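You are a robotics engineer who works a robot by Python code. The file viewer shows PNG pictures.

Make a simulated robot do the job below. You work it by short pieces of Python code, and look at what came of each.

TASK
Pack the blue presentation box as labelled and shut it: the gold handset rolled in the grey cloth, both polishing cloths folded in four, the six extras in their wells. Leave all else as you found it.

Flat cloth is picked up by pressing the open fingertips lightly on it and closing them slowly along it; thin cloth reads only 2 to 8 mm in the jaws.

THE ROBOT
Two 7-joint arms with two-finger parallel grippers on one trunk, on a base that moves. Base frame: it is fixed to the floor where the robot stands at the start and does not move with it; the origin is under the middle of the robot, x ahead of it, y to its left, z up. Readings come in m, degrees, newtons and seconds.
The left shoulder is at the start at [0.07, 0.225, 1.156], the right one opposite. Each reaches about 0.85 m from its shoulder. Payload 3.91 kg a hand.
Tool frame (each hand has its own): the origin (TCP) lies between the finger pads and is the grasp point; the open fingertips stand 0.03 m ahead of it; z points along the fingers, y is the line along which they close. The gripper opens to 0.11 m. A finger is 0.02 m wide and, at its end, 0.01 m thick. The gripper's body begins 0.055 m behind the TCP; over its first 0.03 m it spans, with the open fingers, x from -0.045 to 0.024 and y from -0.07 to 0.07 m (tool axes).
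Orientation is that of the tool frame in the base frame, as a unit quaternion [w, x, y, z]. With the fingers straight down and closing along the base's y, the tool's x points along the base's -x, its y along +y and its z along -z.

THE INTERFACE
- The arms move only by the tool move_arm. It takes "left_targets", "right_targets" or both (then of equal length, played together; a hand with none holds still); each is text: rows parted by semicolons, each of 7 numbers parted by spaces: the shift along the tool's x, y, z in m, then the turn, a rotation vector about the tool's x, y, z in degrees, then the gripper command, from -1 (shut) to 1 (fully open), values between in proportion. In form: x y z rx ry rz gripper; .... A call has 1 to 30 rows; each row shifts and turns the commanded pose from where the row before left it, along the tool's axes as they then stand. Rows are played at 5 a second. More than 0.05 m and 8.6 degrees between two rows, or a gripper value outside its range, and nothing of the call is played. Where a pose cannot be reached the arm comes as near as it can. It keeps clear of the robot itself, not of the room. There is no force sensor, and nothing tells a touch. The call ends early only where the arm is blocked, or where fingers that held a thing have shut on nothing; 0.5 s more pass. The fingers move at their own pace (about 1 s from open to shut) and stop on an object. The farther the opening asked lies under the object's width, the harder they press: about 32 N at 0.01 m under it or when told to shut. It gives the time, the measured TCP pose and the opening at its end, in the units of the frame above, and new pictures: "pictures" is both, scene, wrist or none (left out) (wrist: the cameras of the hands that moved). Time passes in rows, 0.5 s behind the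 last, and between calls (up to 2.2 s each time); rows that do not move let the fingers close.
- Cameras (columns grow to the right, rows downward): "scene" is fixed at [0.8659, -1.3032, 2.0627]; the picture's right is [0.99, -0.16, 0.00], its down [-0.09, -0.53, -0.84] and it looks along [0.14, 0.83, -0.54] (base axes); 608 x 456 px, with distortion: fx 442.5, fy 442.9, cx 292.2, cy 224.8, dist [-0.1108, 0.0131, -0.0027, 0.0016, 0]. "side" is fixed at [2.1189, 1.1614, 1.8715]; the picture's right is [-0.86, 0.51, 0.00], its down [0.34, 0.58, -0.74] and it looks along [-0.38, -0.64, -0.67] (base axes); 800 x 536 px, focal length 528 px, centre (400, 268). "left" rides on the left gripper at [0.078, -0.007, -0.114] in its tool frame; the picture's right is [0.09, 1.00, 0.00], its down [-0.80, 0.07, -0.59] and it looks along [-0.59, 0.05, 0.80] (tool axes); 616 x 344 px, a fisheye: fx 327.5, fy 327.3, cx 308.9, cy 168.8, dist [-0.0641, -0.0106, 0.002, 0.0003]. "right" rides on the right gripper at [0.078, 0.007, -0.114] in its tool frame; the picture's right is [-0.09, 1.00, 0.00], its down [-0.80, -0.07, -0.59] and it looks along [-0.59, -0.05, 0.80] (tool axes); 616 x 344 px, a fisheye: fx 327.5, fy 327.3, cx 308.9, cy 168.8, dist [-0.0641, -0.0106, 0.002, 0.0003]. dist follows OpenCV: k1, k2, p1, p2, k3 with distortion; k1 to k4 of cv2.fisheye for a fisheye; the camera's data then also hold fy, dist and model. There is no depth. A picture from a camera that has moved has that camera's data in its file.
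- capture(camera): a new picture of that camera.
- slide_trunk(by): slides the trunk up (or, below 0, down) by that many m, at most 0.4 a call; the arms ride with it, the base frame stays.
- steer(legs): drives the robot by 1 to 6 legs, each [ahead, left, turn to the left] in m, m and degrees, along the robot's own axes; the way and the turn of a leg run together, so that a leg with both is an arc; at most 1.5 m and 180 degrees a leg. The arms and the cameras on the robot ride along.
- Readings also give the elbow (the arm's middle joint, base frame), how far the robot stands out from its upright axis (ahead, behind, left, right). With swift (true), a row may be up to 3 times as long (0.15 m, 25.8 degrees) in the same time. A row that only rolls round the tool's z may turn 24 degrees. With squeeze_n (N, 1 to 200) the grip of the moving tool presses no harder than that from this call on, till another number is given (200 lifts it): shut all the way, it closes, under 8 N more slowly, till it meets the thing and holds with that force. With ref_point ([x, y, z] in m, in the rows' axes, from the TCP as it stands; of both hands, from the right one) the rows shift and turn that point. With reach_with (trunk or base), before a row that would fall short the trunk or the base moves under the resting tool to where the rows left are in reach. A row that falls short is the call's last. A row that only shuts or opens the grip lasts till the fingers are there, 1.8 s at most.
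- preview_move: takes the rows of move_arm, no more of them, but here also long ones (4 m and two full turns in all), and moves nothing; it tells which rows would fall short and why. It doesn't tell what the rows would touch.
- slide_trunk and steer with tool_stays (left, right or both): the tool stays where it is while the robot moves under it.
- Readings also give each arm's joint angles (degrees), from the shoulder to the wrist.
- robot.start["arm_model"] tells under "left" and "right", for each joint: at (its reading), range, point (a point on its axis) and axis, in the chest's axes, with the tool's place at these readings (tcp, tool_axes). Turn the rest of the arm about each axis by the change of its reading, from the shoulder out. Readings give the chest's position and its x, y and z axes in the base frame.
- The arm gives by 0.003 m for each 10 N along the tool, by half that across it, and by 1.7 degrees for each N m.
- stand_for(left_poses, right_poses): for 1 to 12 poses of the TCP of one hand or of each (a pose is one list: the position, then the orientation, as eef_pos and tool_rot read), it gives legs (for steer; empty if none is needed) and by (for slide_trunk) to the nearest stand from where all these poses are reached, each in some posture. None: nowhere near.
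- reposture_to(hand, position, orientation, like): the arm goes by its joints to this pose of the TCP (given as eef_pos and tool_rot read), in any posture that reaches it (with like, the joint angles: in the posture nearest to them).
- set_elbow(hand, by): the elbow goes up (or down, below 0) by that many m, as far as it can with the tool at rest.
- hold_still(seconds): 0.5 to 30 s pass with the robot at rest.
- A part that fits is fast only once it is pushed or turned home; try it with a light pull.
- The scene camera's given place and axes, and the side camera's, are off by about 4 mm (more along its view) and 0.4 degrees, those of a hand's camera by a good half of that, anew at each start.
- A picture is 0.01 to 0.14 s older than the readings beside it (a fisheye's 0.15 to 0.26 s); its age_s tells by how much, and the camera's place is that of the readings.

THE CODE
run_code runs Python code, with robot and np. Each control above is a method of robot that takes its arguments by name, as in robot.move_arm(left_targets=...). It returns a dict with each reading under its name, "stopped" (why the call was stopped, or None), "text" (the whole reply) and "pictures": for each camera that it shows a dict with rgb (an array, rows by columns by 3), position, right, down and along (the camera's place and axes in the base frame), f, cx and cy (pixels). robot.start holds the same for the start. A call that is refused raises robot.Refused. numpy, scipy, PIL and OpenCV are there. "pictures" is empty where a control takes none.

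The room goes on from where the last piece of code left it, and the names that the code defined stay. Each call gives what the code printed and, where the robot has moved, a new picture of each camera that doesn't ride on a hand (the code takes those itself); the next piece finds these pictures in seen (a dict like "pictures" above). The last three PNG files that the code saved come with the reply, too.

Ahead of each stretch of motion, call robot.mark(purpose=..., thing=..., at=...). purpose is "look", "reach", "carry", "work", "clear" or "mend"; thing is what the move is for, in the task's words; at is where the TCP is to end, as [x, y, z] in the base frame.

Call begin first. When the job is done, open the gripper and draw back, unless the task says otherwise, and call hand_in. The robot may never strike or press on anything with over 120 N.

Request:
begin()

```text
The code runs in /workdir/runs/start0.
clock: 0.0
left_eef_pos: [0.4376, 0.2994, 1.1638]
left_tool_rot: [0.0, -0.002, 1.0, -0.001]
left_width: 0.11
left_joint angles: [-13.3, 146.4, 30.2, 99.3, -83.8, 54.2, 125.4]
left_elbow: [0.146, 0.383, 1.4]
right_eef_pos: [0.301, -0.0597, 1.0911]
right_tool_rot: [0.0, 0.001, 1.0, -0.002]
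right_width: 0.11
right_joint angles: [146.5, 29.2, -100.5, 128.8, -70.4, 48.8, -166.2]
right_elbow: [0.223, -0.354, 1.38]
trunk travel left (down, up): [-0.651, 0.289]
robot x, y, heading: [0.0012, 0.0023, 0.1]
stands out: [0.49, 0.26, 0.46, 0.42]
chest position: [0.0036, 0.0008, 1.1555]
chest axes: [[1.0, 0.0, -0.0031], [0.0, 1.0, -0.0007], [0.0031, 0.0007, 1.0]]
at 0 s; pictures: scene, side
```

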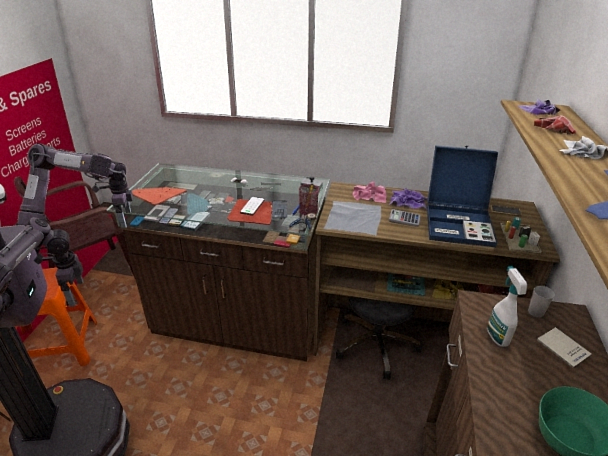

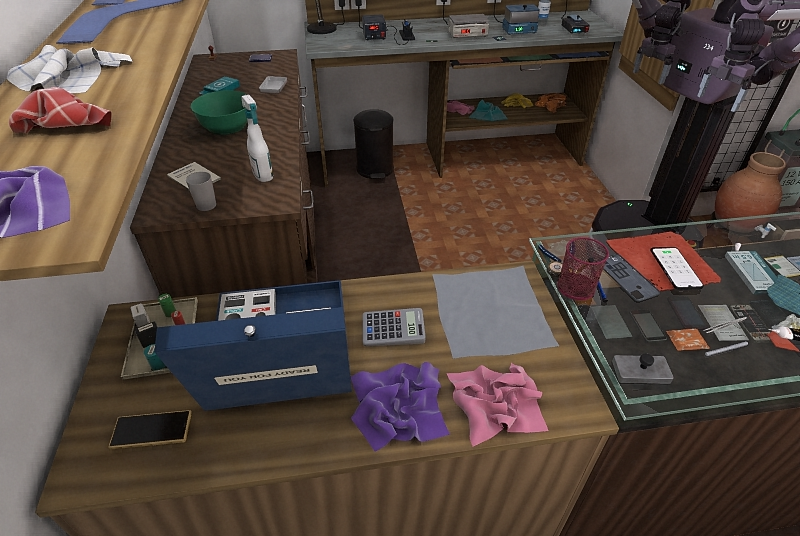

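```python
import numpy as np, cv2, json
from PIL import Image
print(robot.start.keys())
for k,v in robot.start.items():
    if k not in('pictures','text'): print(k,v)
P=robot.start['pictures']
for c in P:
    print(c,{k:v for k,v in P[c].items() if k!='rgb'})
def crop(img,x0,y0,x1,y1,s,name):
    im=Image.fromarray(img[y0:y1,x0:x1]).resize((int((x1-x0)*s),int((y1-y0)*s)),Image.LANCZOS); im.save(name)
crop(P['scene']['rgb'],300,130,580,290,5,'a.png')
crop(P['side']['rgb'],80,250,600,480,3,'b.png')
```

```text
dict_keys(['stopped', 'text', 'clock', 'left_eef_pos', 'left_tool_rot', 'left_width', 'left_joint angles', 'left_elbow', 'right_eef_pos', 'right_tool_rot', 'right_width', 'right_joint angles', 'right_elbow', 'trunk travel left (down, up)', 'robot x, y, heading', 'stands out', 'chest position', 'chest axes', 'pictures', 'arm_model'])
stopped None
clock 0.0
left_eef_pos [0.4376, 0.2994, 1.1638]
left_tool_rot [0.0, -0.002, 1.0, -0.001]
left_width 0.11
left_joint angles [-13.3, 146.4, 30.2, 99.3, -83.8, 54.2, 125.4]
left_elbow [0.146, 0.383, 1.4]
right_eef_pos [0.301, -0.0597, 1.0911]
right_tool_rot [0.0, 0.001, 1.0, -0.002]
right_width 0.11
right_joint angles [146.5, 29.2, -100.5, 128.8, -70.4, 48.8, -166.2]
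right_elbow [0.223, -0.354, 1.38]
trunk travel left (down, up) [-0.651, 0.289]
robot x, y, heading [0.0012, 0.0023, 0.1]
stands out [0.49, 0.26, 0.46, 0.42]
chest position [0.0036, 0.0008, 1.1555]
chest axes [[1.0, 0.0, -0.0031], [0.0, 1.0, -0.0007], [0.0031, 0.0007, 1.0]]
arm_model {'left': {'at': [-13.34, 146.39, 30.18, 99.26, -83.85, 54.17, 125.38], 'range': [[-66.0, 170.0], [-23.0, 147.0], [-147.0, 147.0], [2.0, 144.0], [-84.0, 84.0], [-115.0, 115.0], [-172.0, 172.0]], 'point': [[0.0664, 0.1542, 0.0005], [0.0664, 0.2242, 0.0006], [0.0835, 0.2739, 0.0736], [0.1414, 0.3817, 0.2454], [0.394, 0.2481, 0.2452], [0.4293, 0.2977, 0.2015], [0.4296, 0.2977, 0.1465]], 'axis': [[0.0, -1.0, -0.0007], [0.9737, 0.0002, -0.2278], [-0.1897, -0.5529, -0.8114], [0.3806, 0.7204, -0.5798], [-0.3329, -0.4783, -0.8127], [-0.817, 0.5766, -0.0047], [-0.0057, 0.0001, 1.0]], 'slides': [False, False, False, False, False, False, False], 'tcp': [0.4304, 0.2977, 0.0115], 'tool_axes': [[-1.0, -0.0029, -0.0057], [-0.0029, 1.0, -0.0001], [0.0057, -0.0001, -1.0]]}, 'right': {'at': [146.46, 29.22, -100.51, 128.84, -70.35, 48.84, -166.16], 'range': [[-66.0, 170.0], [-23.0, 147.0], [-147.0, 147.0], [2.0, 144.0], [-84.0, 84.0], [-115.0, 115.0], [-172.0, 172.0]], 'point': [[0.0664, -0.1558, 0.0003], [0.0664, -0.2258, 0.0002], [0.1096, -0.2698, 0.0658], [0.2188, -0.3553, 0.2248], [0.2381, -0.0744, 0.1766], [0.2932, -0.061, 0.1275], [0.2935, -0.0611, 0.0725]], 'axis': [[0.0, -1.0, -0.0007], [0.8352, 0.0004, -0.55], [0.48, -0.4887, 0.7285], [-0.7722, 0.1588, 0.6152], [0.635, 0.1574, 0.7563], [-0.2378, 0.9713, -0.0026], [0.0057, -0.0012, -1.0]], 'slides': [False, False, False, False, False, False, False], 'tcp': [0.2943, -0.0612, -0.0625], 'tool_axes': [[-1.0, 0.0015, -0.0057], [0.0015, 1.0, -0.0012], [0.0057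, -0.0012, -1.0]]}}
scene {'position': array([ 0.8659, -1.3032,  2.0627]), 'right': array([ 0.9863, -0.1648,  0.    ]), 'down': array([-0.089 , -0.5327, -0.8416]), 'along': array([ 0.1387,  0.8301, -0.5401]), 'f': 442.5, 'cx': 292.2, 'cy': 224.8, 'fy': 442.9, 'dist': array([-0.1108,  0.0131, -0.0027,  0.0016,  0.    ]), 'model': 'radial', 'age_s': 0.118}
right {'position': array([ 0.2239, -0.0523,  1.2049]), 'right': array([ 0.0897,  0.996 , -0.0019]), 'down': array([ 0.8011, -0.0709,  0.5944]), 'along': array([ 0.5919, -0.0548, -0.8041]), 'f': 327.5, 'cx': 308.9, 'cy': 168.8, 'fy': 327.3, 'dist': array([-0.0641, -0.0106,  0.002 ,  0.0003]), 'model': 'fisheye', 'age_s': 0.249}
left {'position': array([0.3593, 0.2924, 1.2777]), 'right': array([-9.070e-02,  9.959e-01, -5.000e-04]), 'down': array([0.801 , 0.0733, 0.5942]), 'along': array([ 0.5917,  0.0535, -0.8044]), 'f': 327.5, 'cx': 308.9, 'cy': 168.8, 'fy': 327.3, 'dist': array([-0.0641, -0.0106,  0.002 ,  0.0003]), 'model': 'fisheye', 'age_s': 0.237}
side {'position': array([2.1189, 1.1614, 1.8715]), 'right': array([-0.8604,  0.5096,  0.    ]), 'down': array([ 0.3419,  0.5773, -0.7415]), 'along': array([-0.3778, -0.638 , -0.671 ]), 'f': 528.0, 'cx': 400.0, 'cy': 268.0, 'age_s': 0.099}
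at 0 s; pictures: a.png, b.png
```

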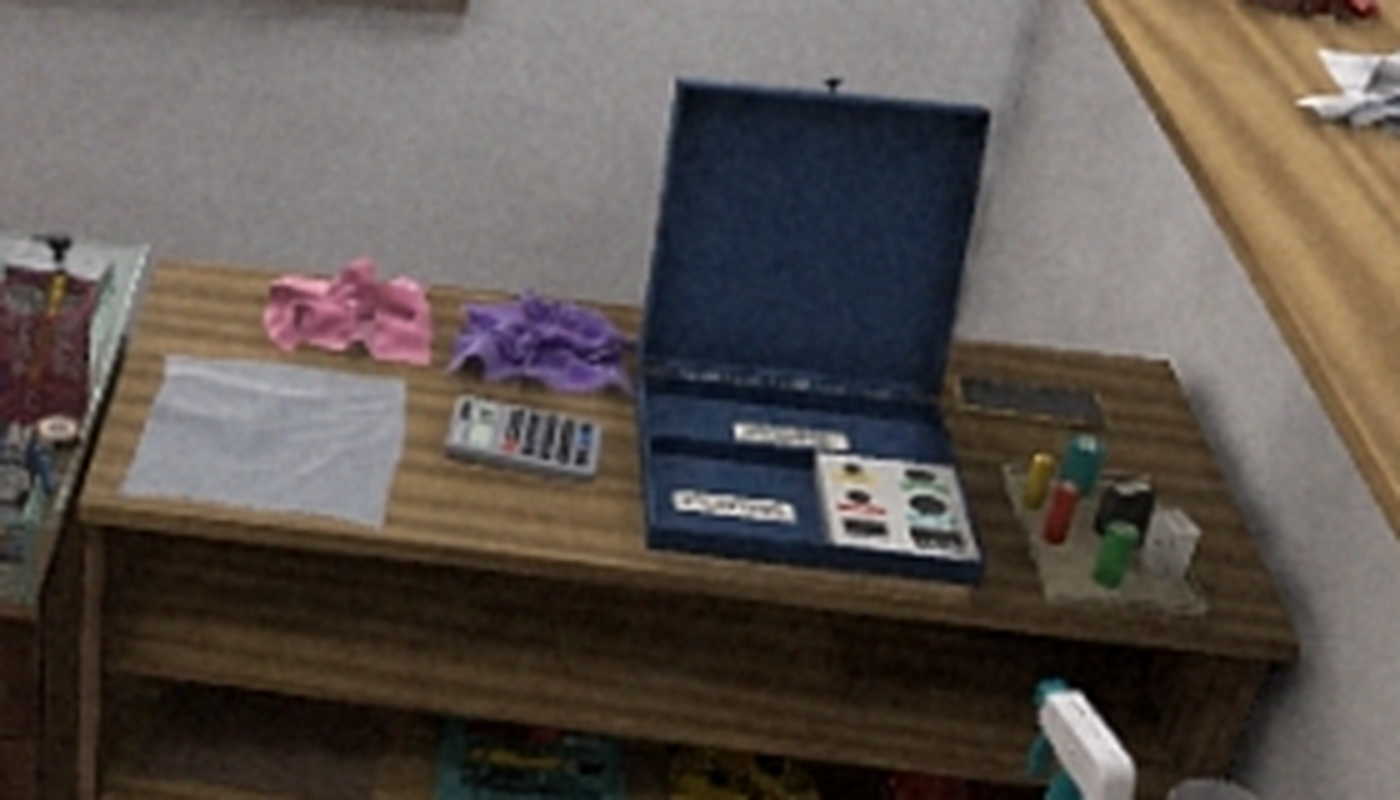

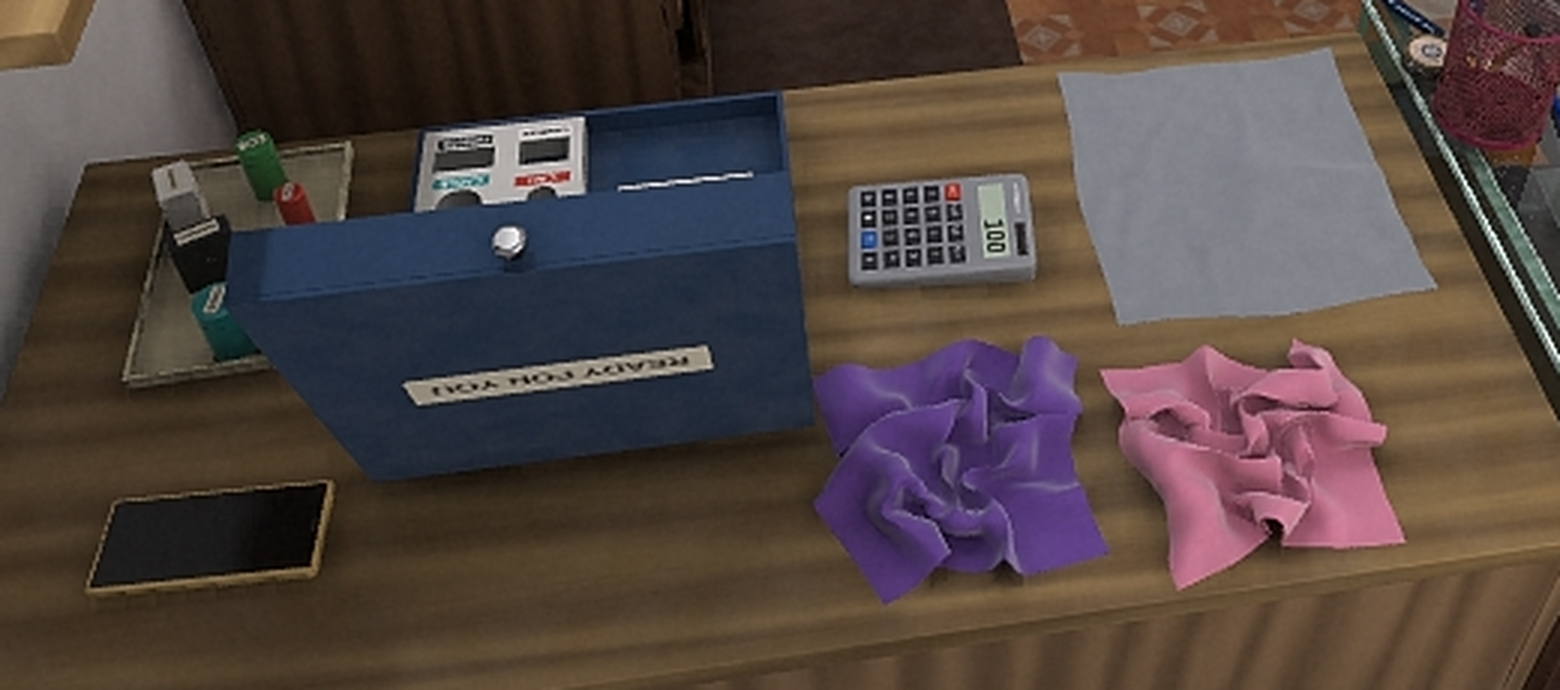

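```python
from scipy.spatial.transform import Rotation as Rot
def camR(c): return np.array([c['right'],c['down'],c['along']],float)
def Kof(c): return np.array([[c['f'],0,c['cx']],[0,c.get('fy',c['f']),c['cy']],[0,0,1.]])
def ray(c,u,v):
    pts=np.array([[[u,v]]],float)
    m=c.get('model')
    if m=='fisheye': n=cv2.fisheye.undistortPoints(pts,Kof(c),np.array(c['dist'],float))[0,0]
    elif m=='radial': n=cv2.undistortPointsIter(pts,Kof(c),np.array(c['dist'],float),None,None,(3,50,1e-9))[0,0]
    else: n=np.array([(u-c['cx'])/c['f'],(v-c['cy'])/c['f']])
    d=camR(c).T@np.array([n[0],n[1],1]); return d/np.linalg.norm(d)
def proj(c,p):
    p=np.atleast_2d(np.array(p,float))
    q=(p-np.array(c['position']))@camR(c).T
    m=c.get('model')
    if m=='fisheye':
        r=np.hypot(q[:,0],q[:,1]); th=np.arctan2(r,q[:,2]); k=c['dist']
        td=th*(1+k[0]*th**2+k[1]*th**4+k[2]*th**6+k[3]*th**8)
        s=td/np.maximum(r,1e-12); x=q[:,0]*s; y=q[:,1]*s
    else:
        x=q[:,0]/q[:,2]; y=q[:,1]/q[:,2]
        if m=='radial':
            k1,k2,p1,p2,k3=c['dist']; r2=x*x+y*y; f=1+k1*r2+k2*r2**2+k3*r2**3
            x,y=x*f+2*p1*x*y+p2*(r2+2*x*x), y*f+p1*(r2+2*y*y)+2*p2*x*y
    return np.stack([c['f']*x+c['cx'],c.get('fy',c['f'])*y+c['cy']],1)
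def onz(c,u,v,z):
    d=ray(c,u,v); o=np.array(c['position']); return o+d*(z-o[2])/d[2]
def tri(*obs):
    A=np.zeros((3,3)); b=np.zeros(3); L=[]
    for c,u,v in obs:
        d=ray(c,u,v); o=np.array(c['position']); M=np.eye(3)-np.outer(d,d); A+=M; b+=M@o; L.append((M,o))
    p=np.linalg.solve(A,b)
    return p,[round(float(np.linalg.norm(M@(p-o))),4) for M,o in L]
np.set_printoptions(precision=4,suppress=True)
S=P['scene'];D=P['side']
def sa(x,y): return (S,300+(x+.5)/5-.5,130+(y+.5)/5-.5)
def sb(x,y): return (D,80+(x+.5)/3-.5,250+(y+.5)/3-.5)
pairs={'grey fl':((122,493),(1332,49)),'grey fr':((381,526),(1059,74)),'grey br':((406,380),(1120,324)),'grey bl':((168,356),(1437,288)),
'knob':((833,82),(508,242)),'phone bl':((960,376),(318,575)),'phone br':((1098,393),(88,592)),'phone fr':((1107,425),(115,498)),'phone fl':((960,408),(333,481)),
'box fl top':((648,520),(783,93)),'table fr':((1298,645),(86,163)),'green top':((1118,528),(255,140)),'red top':((1066,486),(289,190)),'teal top':((1085,443),(214,298)),'pink c':((430,363),(1101,371)),'lid tl':((678,82),(793,172)),'lid tr':((990,112),(230,232))}
for k,(a,b) in pairs.items(): print(k,*tri(sa(*a),sb(*b)))
Image.fromarray(S['rgb']).resize((1216,912),Image.LANCZOS).save('a.png')
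Image.fromarray(D['rgb']).resize((1600,1072),Image.LANCZOS).save('b.png')
```

```text
grey fl [1.2983 0.4146 0.9154] [0.009, 0.009]
grey fr [1.5247 0.3157 0.915 ] [0.0067, 0.0067]
grey br [1.6377 0.5719 0.9144] [0.0068, 0.0068]
grey bl [1.4073 0.6678 0.9127] [0.008, 0.008]
knob [2.0449 0.55   1.2266] [0.0044, 0.0044]
phone bl [2.2146 0.4715 0.9179] [0.0097, 0.0097]
phone br [2.3443 0.4102 0.9201] [0.0071, 0.0071]
phone fr [2.3154 0.3479 0.922 ] [0.0053, 0.0053]
phone fl [2.1833 0.4094 0.9196] [0.0046, 0.0046]
box fl top [1.7553 0.2406 0.9434] [0.0049, 0.0049]
table fr [ 2.2821 -0.0113  0.9128] [0.0032, 0.0032]
green top [2.1521 0.1067 0.9756] [0.0036, 0.0036]
red top [2.1422 0.1771 0.9769] [0.0041, 0.0041]
teal top [2.2141 0.2519 0.9705] [0.0034, 0.0034]
pink c [1.6744 0.6007 0.9147] [0.0065, 0.0065]
lid tl [1.8905 0.5794 1.2242] [0.0054, 0.0054]
lid tr [2.1709 0.464  1.2239] [0.0031, 0.0031]
at 0 s; pictures: a.png, b.png
```

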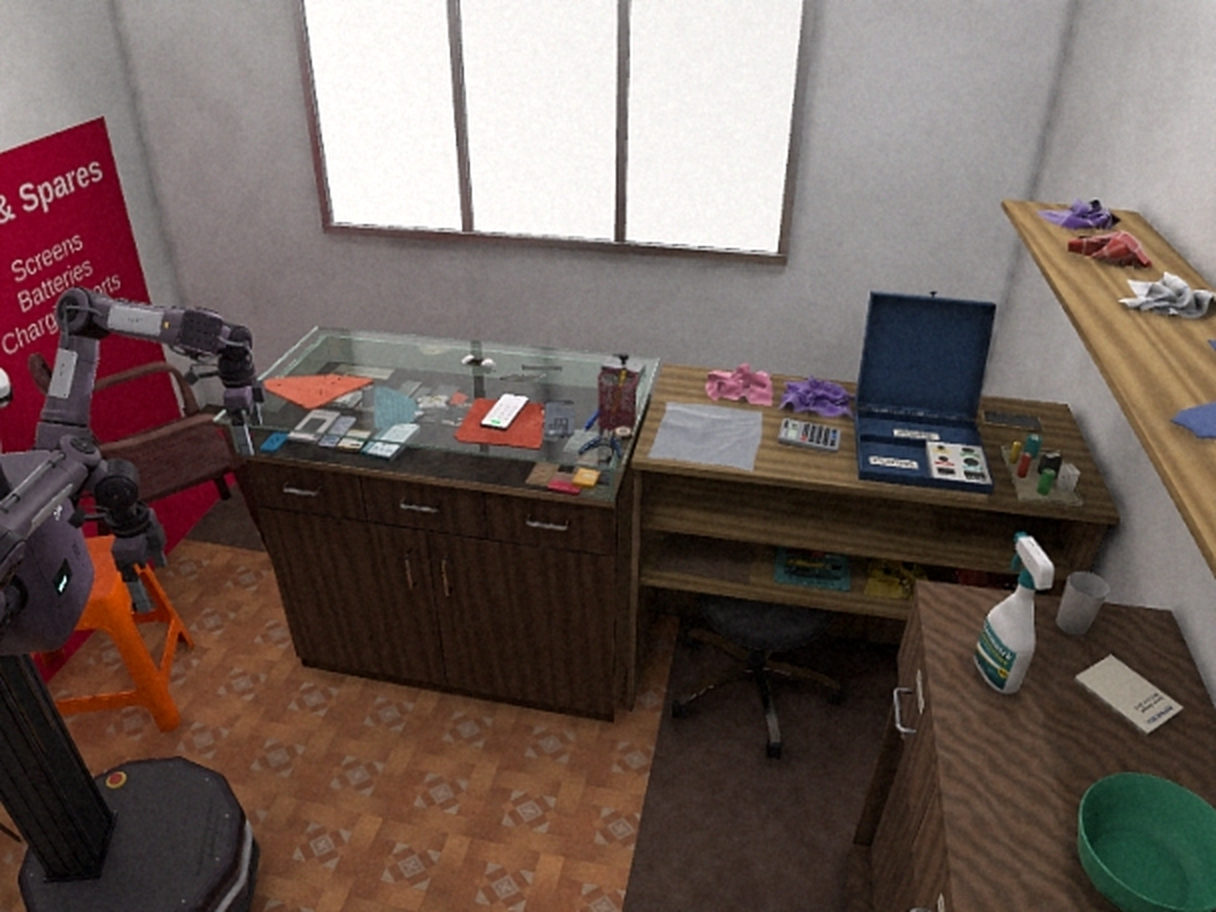

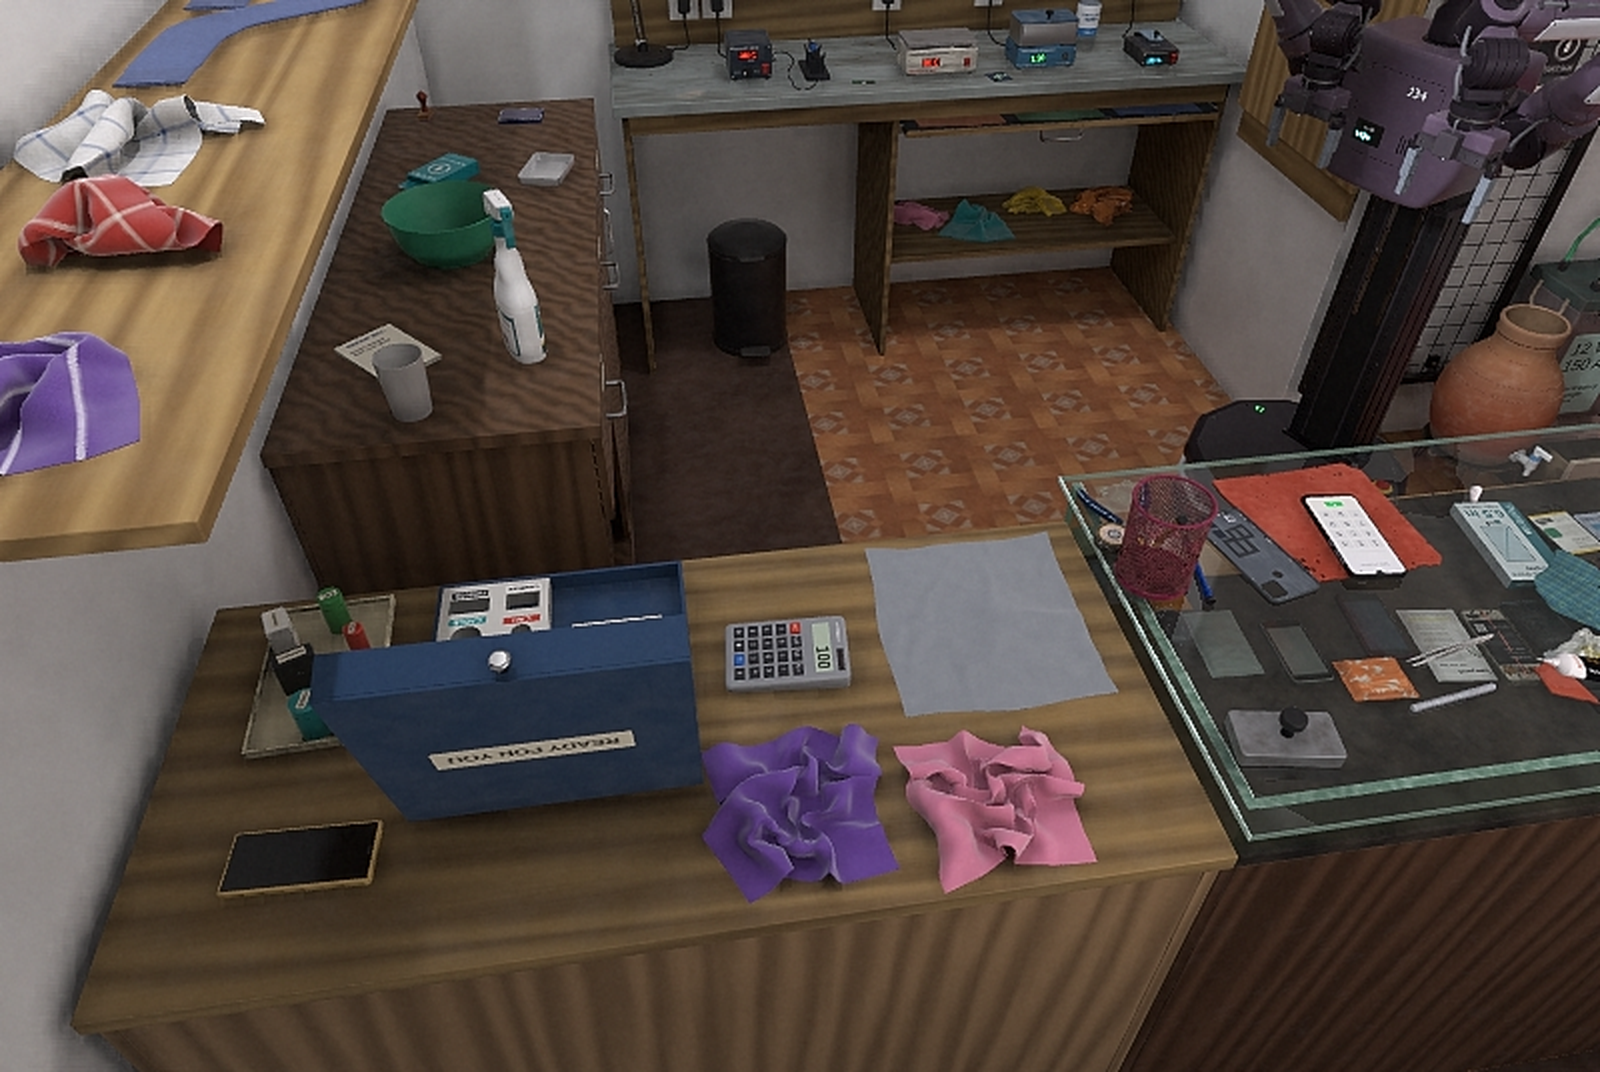

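```python
def s2(x,y): return (S,(x+.5)/2-.5,(y+.5)/2-.5)
def d2(x,y): return (D,(x+.5)/2-.5,(y+.5)/2-.5)
for n,o in {'tab fr':d2(217,609),'tab br':d2(73,1024),'tab bl':d2(1237,857),'tab fl':d2(1064,528),'S fl':s2(633,461),'S fr':s2(1117,519),'S br':s2(1067,404),'S bl':s2(660,364)}.items(): print(n,onz(*o,0.913))
for k,(a,b) in {'side cnt corner':((916,581),(601,427)),'side cnt wall':((1171,611),(263,456)),'shelf corner':((1002,201),(198,524)),'glass fr':((618,489),(1060,478)),'glass br':((660,359),(1252,838)),'spray top':((1025,538),(497,194)),'cup':((1088,586),(400,357)),'pencup':((619,372),(1174,503))}.items(): print(k,*tri(s2(*a),d2(*b)))
for n,o in {'stool caster':s2(774,753),'st2':s2(678,712),'st3':s2(836,700),'cab fr':s2(614,720),'cab fl':s2(302,664),'table leg':s2(630,708),'side leg':s2(860,842),'base front':s2(258,860),'mat':s2(625,900)}.items(): print(n,onz(*o,0.0))
for c in ('left','right'): Image.fromarray(P[c]['rgb']).save(c+'.png')
```

```text
tab fr [ 2.2797 -0.0069  0.913 ]
tab br [2.4715 0.4779 0.913 ]
tab bl [1.4453 0.8917 0.913 ]
tab fl [1.261  0.4184 0.913 ]
S fl [1.2653 0.3981 0.913 ]
S fr [ 2.2789 -0.0141  0.913 ]
S br [2.4848 0.4729 0.913 ]
S bl [1.4457 0.8743 0.913 ]
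side cnt corner [ 1.7204 -0.1207  0.9157] [0.0062, 0.0062]
side cnt wall [ 2.177  -0.3075  0.9179] [0.0066, 0.0066]
shelf corner [2.1908 0.5619 1.4495] [0.0029, 0.0029]
glass fr [1.2008 0.3214 0.9022] [0.015, 0.015]
glass br [1.4389 0.8859 0.9298] [0.0103, 0.0103]
spray top [ 1.7411 -0.3516  1.1999] [0.0021, 0.0021]
cup [ 1.9517 -0.3023  1.0177] [0.0064, 0.0064]
pencup [1.2595 0.5676 1.0642] [0.0035, 0.0035]
stool caster [1.663 0.201 0.   ]
st2 [1.4307 0.3968 0.    ]
st3 [1.9151 0.3553 0.    ]
cab fr [1.237  0.3992 0.    ]
cab fl [0.2993 0.7715 0.    ]
table leg [1.2929 0.4363 0.    ]
side leg [ 1.7897 -0.1181  0.    ]
base front [0.243  0.0782 0.    ]
mat [ 1.1549 -0.1646  0.    ]
at 0 s; pictures: left.png, right.png
```

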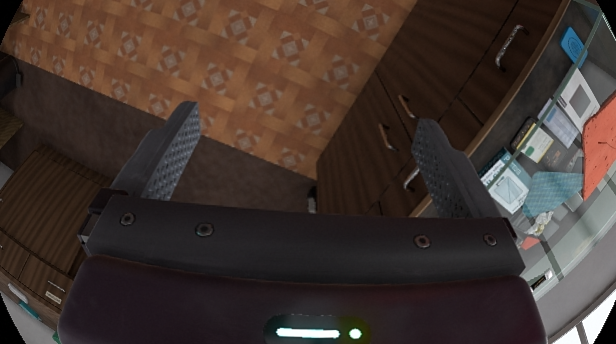

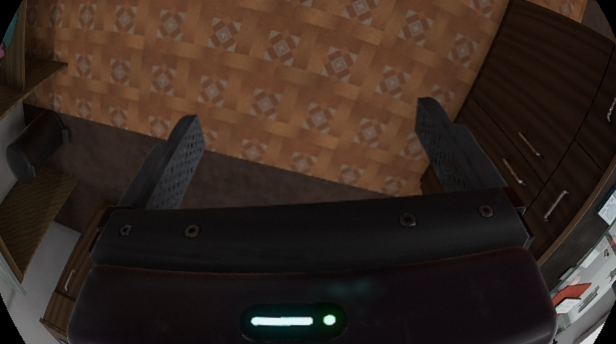

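```python
from scipy.optimize import least_squares
TO=np.array([1.263,0.408,0.]); TA=np.radians(-22.4)
RT=Rot.from_euler('z',TA).as_matrix()
def B(p): return np.array(p,float)@RT.T+TO      # table -> base
def T(p): return (np.array(p,float)-TO)@RT      # base -> table
def q2R(q): return Rot.from_quat([q[1],q[2],q[3],q[0]]).as_matrix()
def R2q(R): x,y,z,w=Rot.from_matrix(R).as_quat(); return [float(w),float(x),float(y),float(z)]
R0=np.array([[0,-1,0],[-1,0,0],[0,0,-1.]])  # columns: x=-v, y=-u, z=down  (table frame)
def ori(yaw=0,lean=0,ldir=0):
    """table-frame orientation: yaw ccw from camera-toward-robot; wrist leans by `lean` deg toward azimuth ldir (deg from +u)"""
    R=Rot.from_euler('z',yaw,degrees=True).as_matrix()@R0
    a=np.radians(ldir); ax=np.array([-np.sin(a),np.cos(a),0])
    return Rot.from_rotvec(ax*np.radians(lean)).as_matrix()@R
AM=robot.start['arm_model']
def fk(h,q):
    m=AM[h]; R=np.eye(3); t=np.zeros(3); pts=[]
    for i in range(7):
        p=np.array(m['point'][i]); a=np.array(m['axis'][i]); a=a/np.linalg.norm(a)
        pts.append(R@p+t)
        Ri=Rot.from_rotvec(a*np.radians(q[i]-m['at'][i])).as_matrix()
        t=t+R@(p-Ri@p); R=R@Ri
    return R@np.array(m['tcp'])+t, R@np.array(m['tool_axes']).T, np.array(pts)
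def ik(h,p,R,q0,w=1e-4):
    lo,hi=np.array(AM[h]['range']).T
    def f(q):
        pp,RR,_=fk(h,q)
        return np.r_[pp-p,0.2*Rot.from_matrix(RR@R.T).as_rotvec(),w*np.radians(q-q0)]
    r=least_squares(f,np.clip(q0,lo+1e-3,hi-1e-3),bounds=(lo,hi),x_scale=50)
    return r.x,np.linalg.norm(r.fun[:6])
def chestT(u,v,hd,z):  # hd: turn to left from facing +v
    return np.array([u,v,z]),Rot.from_euler('z',90+hd,degrees=True).as_matrix()
for n,p in {'robot':(0,0,0),'caster':(1.663,0.201,0),'c2':(1.4307,0.3968,0),'sidecnt':(1.7204,-0.1207,.91),'sidecnt2':(2.177,-0.3075,.91),'spray':(1.7411,-0.3516,1.2),'shelf':(2.1908,0.5619,1.45),'lid tl':(1.8905,0.5794,1.2242),'lid tr':(2.1709,0.464,1.2239),'knob':(2.0449,0.55,1.2266),'cab':(1.237,0.3992,0)}.items(): print(n,T(p))
for xy in [(400,60),(300,300),(198,524)]: print('shelf edge',T(onz(*d2(*xy),1.45)))
for xy in [(594,100),(601,427)]: print('side cnt edge',T(onz(*d2(*xy),0.915)))
for xy in [(630,540),(636,560)]: print('side cnt foot',T(onz(*d2(*xy),0.0)))
Rg=ori(90)
print(robot.stand_for(right_poses=[list(B([0.925,0.383,0.945]))+R2q(RT@Rg)]))
crop(S['rgb'],300,270,500,456,6,'a.png')
crop(S['rgb'],0,300,200,456,6,'b.png')
crop(D['rgb'],560,0,800,260,4,'c.png')
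```

```text
robot [-1.0122 -0.8585  0.    ]
caster [ 0.4487 -0.039   0.    ]
c2 [0.1593 0.0536 0.    ]
sidecnt [ 0.6244 -0.3145  0.91  ]
sidecnt2 [ 1.1177 -0.3132  0.91  ]
spray [ 0.7315 -0.5201  1.2   ]
shelf [0.7991 0.4958 1.45  ]
lid tl [0.5148 0.3976 1.2242]
lid tr [0.8181 0.3977 1.2239]
knob [0.6688 0.4292 1.2266]
cab [-0.0207 -0.018   0.    ]
shelf edge [ 0.7871 -0.3402  1.45  ]
shelf edge [0.7892 0.2293 1.45  ]
shelf edge [0.7953 0.4986 1.45  ]
side cnt edge [ 0.6292 -1.6968  0.915 ]
side cnt edge [ 0.6183 -0.3132  0.915 ]
side cnt foot [ 0.6541 -1.0747  0.    ]
side cnt foot [ 0.6407 -0.9954 -0.    ]
{'stopped': None, 'text': 'legs: None\nby: None', 'legs': None, 'by': None, 'pictures': {}}
at 0 s; pictures: scene, side, a.png, b.png, c.png
```

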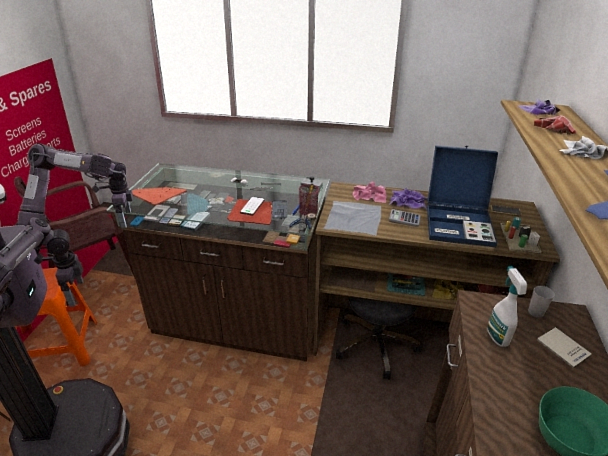

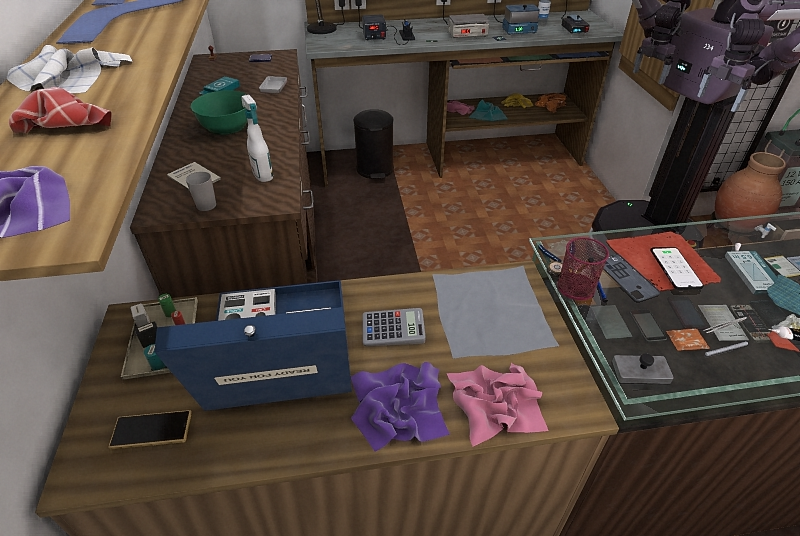

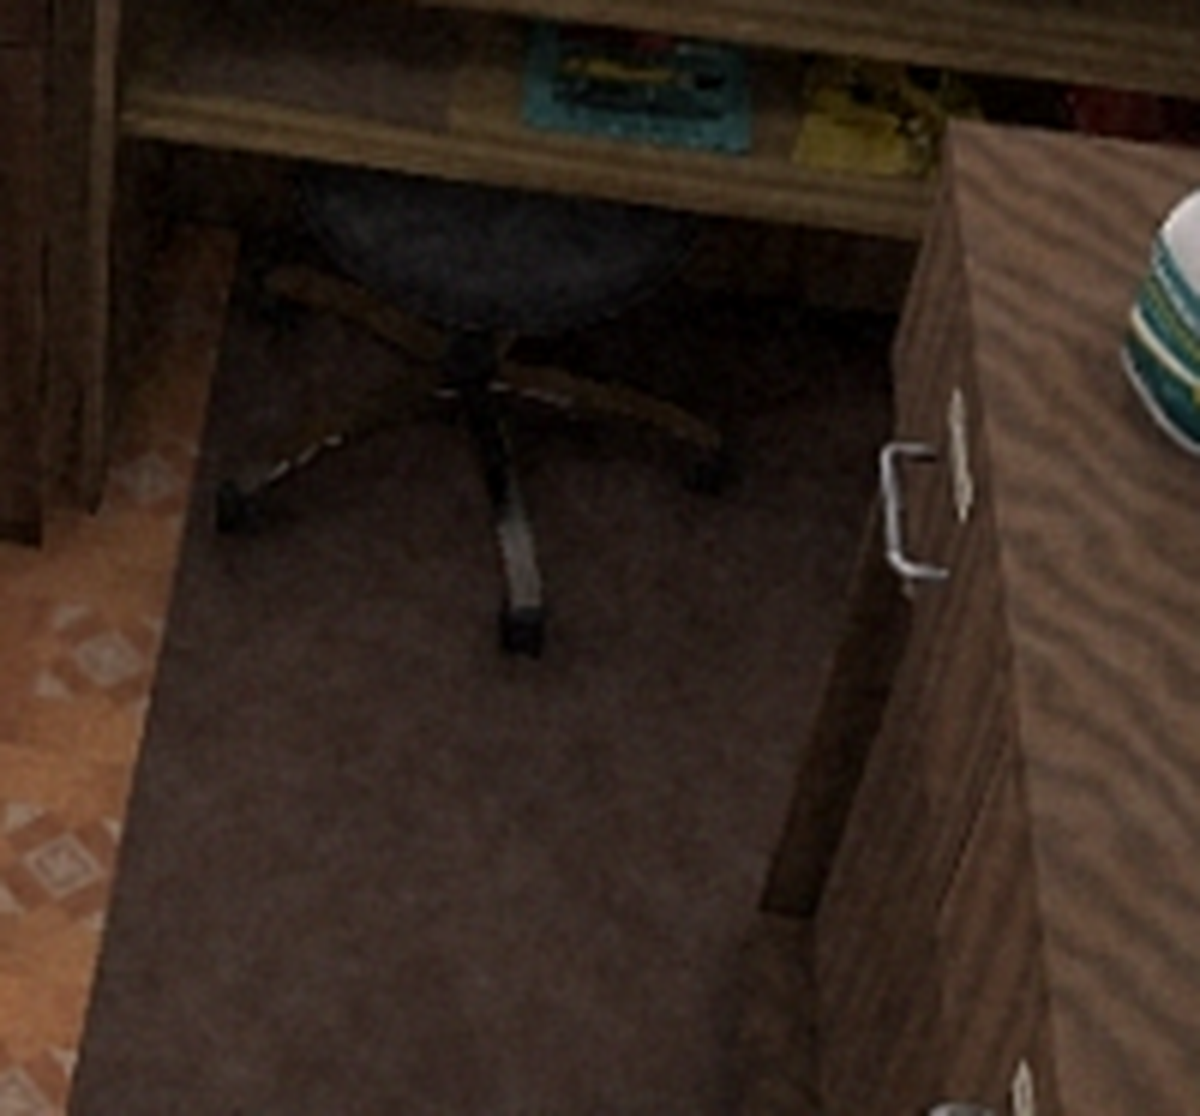

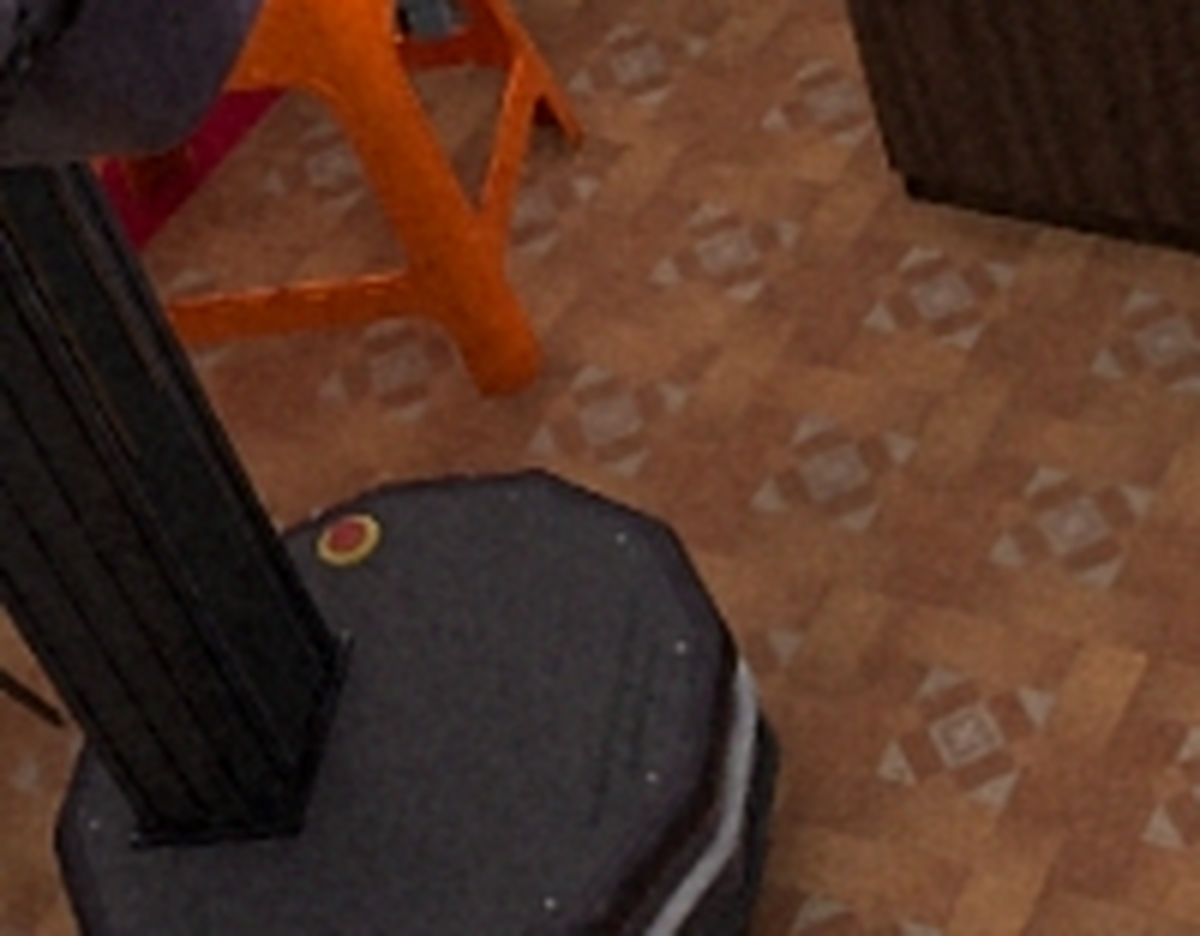

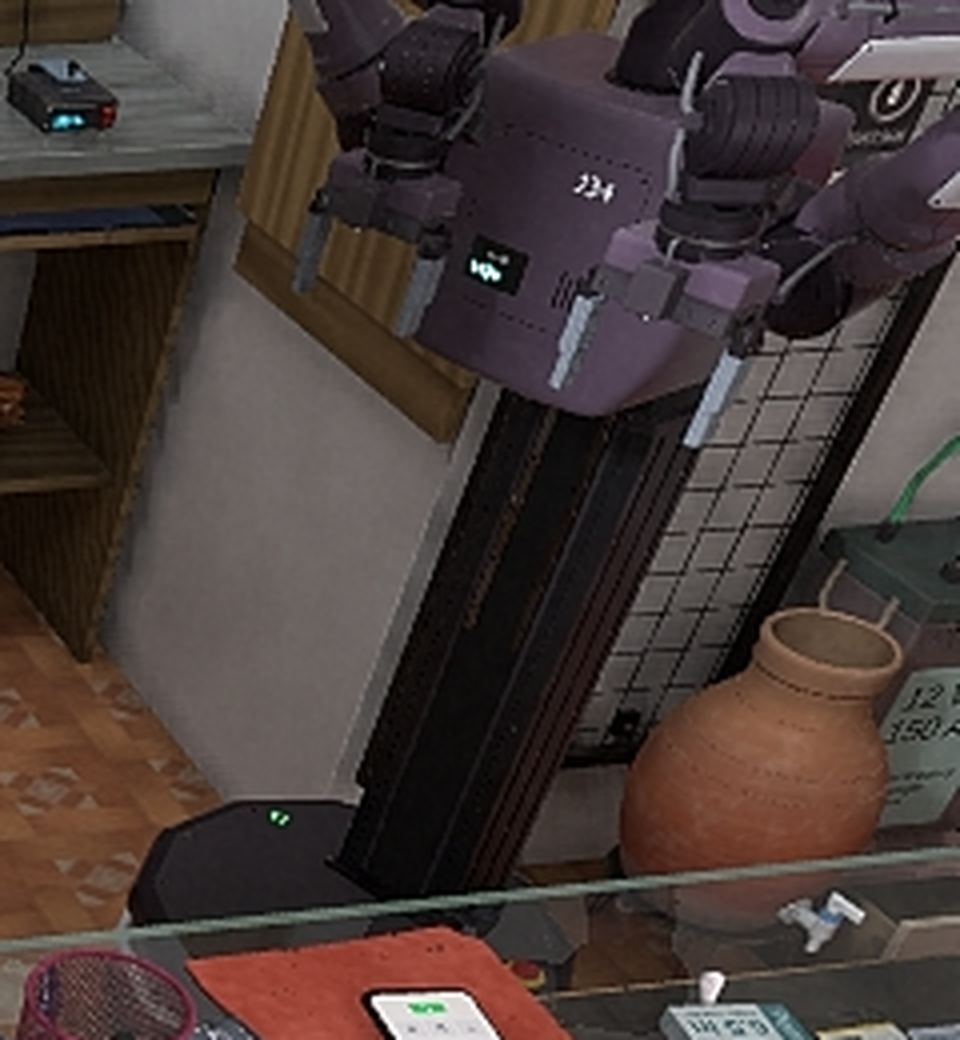

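```python
for n,xy in {'hinge l':(641,368),'hinge r':(943,400),'box fl':(648,520),'box fr':(984,560),'div l':(646,437),'blk tl':(816,455),'blk bl':(828,540),'blk br':(979,557),'blk tr':(957,466)}.items(): print(n,T(onz(*sa(*xy),0.945)))
for n,xy in {'lid back l':(812,424),'lid back r':(375,479)}.items(): print(n,T(onz(*sb(*xy),0.94)))
for n,xy in {'lidtop back l':(797,240),'lidtop back r':(245,302)}.items(): print(n,T(onz(*sb(*xy),1.215)))
for n,xy in {'tray fl':(352,143),'tray br':(124,383),'calc':(850,186),'calc2':(1034,278),'pk1':(1101,371),'pk2':(1297,340),'pk3':(1405,543),'pk4':(1178,590),'pu1':(812,380),'pu2':(1045,338),'pu3':(1108,553),'pu4':(888,603),'pu5':(815,505),'ph1':(318,575),'ph2':(88,592),'ph3':(115,498),'ph4':(333,481)}.items(): print(n,T(onz(*sb(*xy),0.92)))
def segd(a,b,lo,hi):
    t=np.linspace(0,1,30)[:,None]; p=a+(b-a)*t
    return np.linalg.norm(np.maximum(0,np.maximum(lo-p,p-hi)),axis=1).min()
def test(h,st,p,R,n=12,seed=0,show=True):
    c,Rc=chestT(*st); rng=np.random.default_rng(seed); lo,hi=np.array(AM[h]['range']).T; out=[]
    for i in range(n):
        q0=np.array(AM[h]['at']) if i==0 else rng.uniform(lo,hi)
        q,e=ik(h,Rc.T@(np.array(p)-c),Rc.T@R,q0)
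        pts=fk(h,q)[2]@Rc.T+c
        out.append((e,q,pts))
    out.sort(key=lambda x:round(x[0],3))
    if show:
        for e,q,pts in out[:4]:
            lid=min(segd(pts[a],pts[b],np.array([.515,.35,.9]),np.array([.818,.43,1.23])) for a,b in((3,4),(4,5),(5,6)))
            print('  err %.3f'%e,q.round(0),'elbow',pts[3].round(2),'lid %.3f'%lid)
    return out
for st in [(0.35,-0.33,30,1.13),(0.37,-0.32,35,1.13)]:
    for nm,p,R in [('vert',[0.925,0.383,0.945],ori(90)),('yaw',[0.94,0.383,0.945],ori(120,15,215))]:
        print(st,nm); test('right',st,p,R)
```

```text
hinge l [0.5255 0.317  0.945 ]
hinge r [0.8278 0.3211 0.945 ]
box fl [0.5236 0.0307 0.945 ]
box fr [0.8243 0.031  0.945 ]
div l [0.5263 0.1796 0.945 ]
blk tl [0.6885 0.1827 0.945 ]
blk bl [0.6855 0.0333 0.945 ]
blk br [0.8204 0.0351 0.945 ]
blk tr [0.8232 0.1928 0.945 ]
lid back l [0.5145 0.3685 0.94  ]
lid back r [0.8103 0.3702 0.94  ]
lidtop back l [0.5107 0.4412 1.215 ]
lidtop back r [0.8015 0.4426 1.215 ]
tray fl [0.8779 0.018  0.92  ]
tray br [1.0081 0.2472 0.92  ]
calc [0.4667 0.1276 0.92  ]
calc2 [0.3346 0.245  0.92  ]
pk1 [0.3015 0.3387 0.92  ]
pk2 [0.1508 0.332  0.92  ]
pk3 [0.1298 0.5053 0.92  ]
pk4 [0.2881 0.5168 0.92  ]
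pu1 [0.5119 0.3164 0.92  ]
pu2 [0.3367 0.3032 0.92  ]
pu3 [0.3276 0.4841 0.92  ]
pu4 [0.4762 0.4988 0.92  ]
pu5 [0.5176 0.4201 0.92  ]
ph1 [0.8446 0.4254 0.92  ]
ph2 [0.991  0.4165 0.92  ]
ph3 [0.9909 0.3461 0.92  ]
ph4 [0.8453 0.3536 0.92  ]
(0.35, -0.33, 30, 1.13) vert
  err 0.015 [  81.   67.    8.    7.   -0.  -91. -127.] elbow [0.69 0.08 1.13] lid 0.065
  err 0.015 [  81.   67.    8.    7.   -0.  -91. -127.] elbow [0.69 0.08 1.13] lid 0.065
  err 0.015 [  81.   67.    8.    7.   -0.  -91. -127.] elbow [0.69 0.08 1.13] lid 0.065
  err 0.017 [-66. 114. -22.  17.   2.  79.  54.] elbow [0.69 0.08 1.16] lid 0.068
(0.35, -0.33, 30, 1.13) yaw
  err 0.000 [127.  61. 147.  32. -12.  60.  13.] elbow [0.68 0.08 1.2 ] lid 0.052
  err 0.000 [  47.   63.   35.   32.  -12.  -90. -146.] elbow [0.7  0.07 1.06] lid 0.072
  err 0.000 [-66. 114. -43.  17.  39.  63.  59.] elbow [0.7  0.07 1.16] lid 0.081
  err 0.000 [128.  60. 146.  33. -10.  60.  15.] elbow [0.68 0.08 1.2 ] lid 0.053
(0.37, -0.32, 35, 1.13) vert
  err 0.000 [  68.   72.   21.   13.   -1.  -96. -127.] elbow [0.7  0.1  1.12] lid 0.065
  err 0.000 [-66. 108. -23.  13.   3.  85.  54.] elbow [0.7  0.1  1.15] lid 0.067
  err 0.000 [  87.   74.    3.    2.   -6.  -92. -123.] elbow [0.71 0.1  1.15] lid 0.070
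  err 0.000 [  87.   74.    3.    2.   -5.  -91. -124.] elbow [0.7  0.1  1.15] lid 0.069
(0.37, -0.32, 35, 1.13) yaw
  err 0.000 [146.  65. 146.  38. -40.  51. -12.] elbow [0.7  0.09 1.22] lid 0.026
  err 0.000 [  28.   62.   57.   45.  -17.  -96. -143.] elbow [0.7  0.08 1.02] lid 0.075
  err 0.000 [-66. 105. -57.   6.  64.  56.  84.] elbow [0.72 0.08 1.15] lid 0.082
  err 0.000 [148.  61. 132.  45. -19.  54.   7.] elbow [0.69 0.09 1.24] lid 0.045
at 0 s; pictures: none, as the robot has not moved
```

```python
ST={'r':robot.start}
def upd(r):
    ST['r']={**ST['r'],**{k:v for k,v in r.items() if k!='pictures'}}
    if r.get('stopped'): print('STOPPED:',r['stopped'])
    return r
def basepose():
    x,y,h=ST['r']['robot x, y, heading']; p=T([x,y,0]); return p[0],p[1],h-np.degrees(TA)
def leg(fr,to):
    th=np.radians(to[2]-fr[2]); d=np.array([to[0]-fr[0],to[1]-fr[1],0])
    d=Rot.from_euler('z',-(np.radians(fr[2])+th/2)).apply(d)/np.sinc(th/2/np.pi)
    return [round(float(d[0]),4),round(float(d[1]),4),round(float(np.degrees(th)),2)]
def pose(h):
    r=ST['r']; return T(r[h+'_eef_pos']), RT.T@q2R(r[h+'_tool_rot'])
def mark(purpose,thing,atT): robot.mark(purpose=purpose,thing=thing,at=[round(float(x),3) for x in B(atT)])
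def status():
    r=ST['r']; print('t',r['clock'],'base',np.round(basepose(),3),'chest z',r['chest position'][2])
    for h in('left','right'):
        p,R=pose(h); print(h,p,'z',R[:,2].round(3),'x',R[:,0].round(2),'w',r[h+'_width'],'q',r[h+'_joint angles'],'elb',T(r[h+'_elbow']).round(2))
def cap(c):
    r=robot.capture(camera=c); return r['pictures'][c]
b0=basepose(); m=(-0.40,-0.75,b0[2]+25); g=(0.22,-0.50,110)
legs=[leg(b0,m),leg(m,g)]; print(legs)
mark('reach','gold handset',[0.95,0.383,0.945])
r=upd(robot.steer(legs=legs)); status()
L=cap('left');Rr=cap('right')
Image.fromarray(L['rgb']).resize((1232,688),Image.LANCZOS).save('a.png');Image.fromarray(Rr['rgb']).resize((1232,688),Image.LANCZOS).save('b.png')
```

```text
[[0.5666, -0.2664, 25.0], [0.385, -0.588, 62.5]]
t 7.6 base [  0.215  -0.503 109.7  ] chest z 1.1555
left [-0.2171 -0.194   1.1641] z [ 0.003  0.001 -1.   ] x [ 0.34 -0.94 -0.  ] w 0.11 q [-13.3, 146.4, 30.2, 99.2, -83.9, 54.3, 125.3] elb [-0.19 -0.5   1.4 ]
right [ 0.1672 -0.1999  1.0916] z [ 0.003  0.001 -1.   ] x [ 0.34 -0.94 -0.  ] w 0.11 q [146.5, 29.2, -100.5, 128.9, -70.4, 48.9, -166.2] elb [ 0.47 -0.17  1.38]
at 8 s; pictures: scene, side, a.png, b.png
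```

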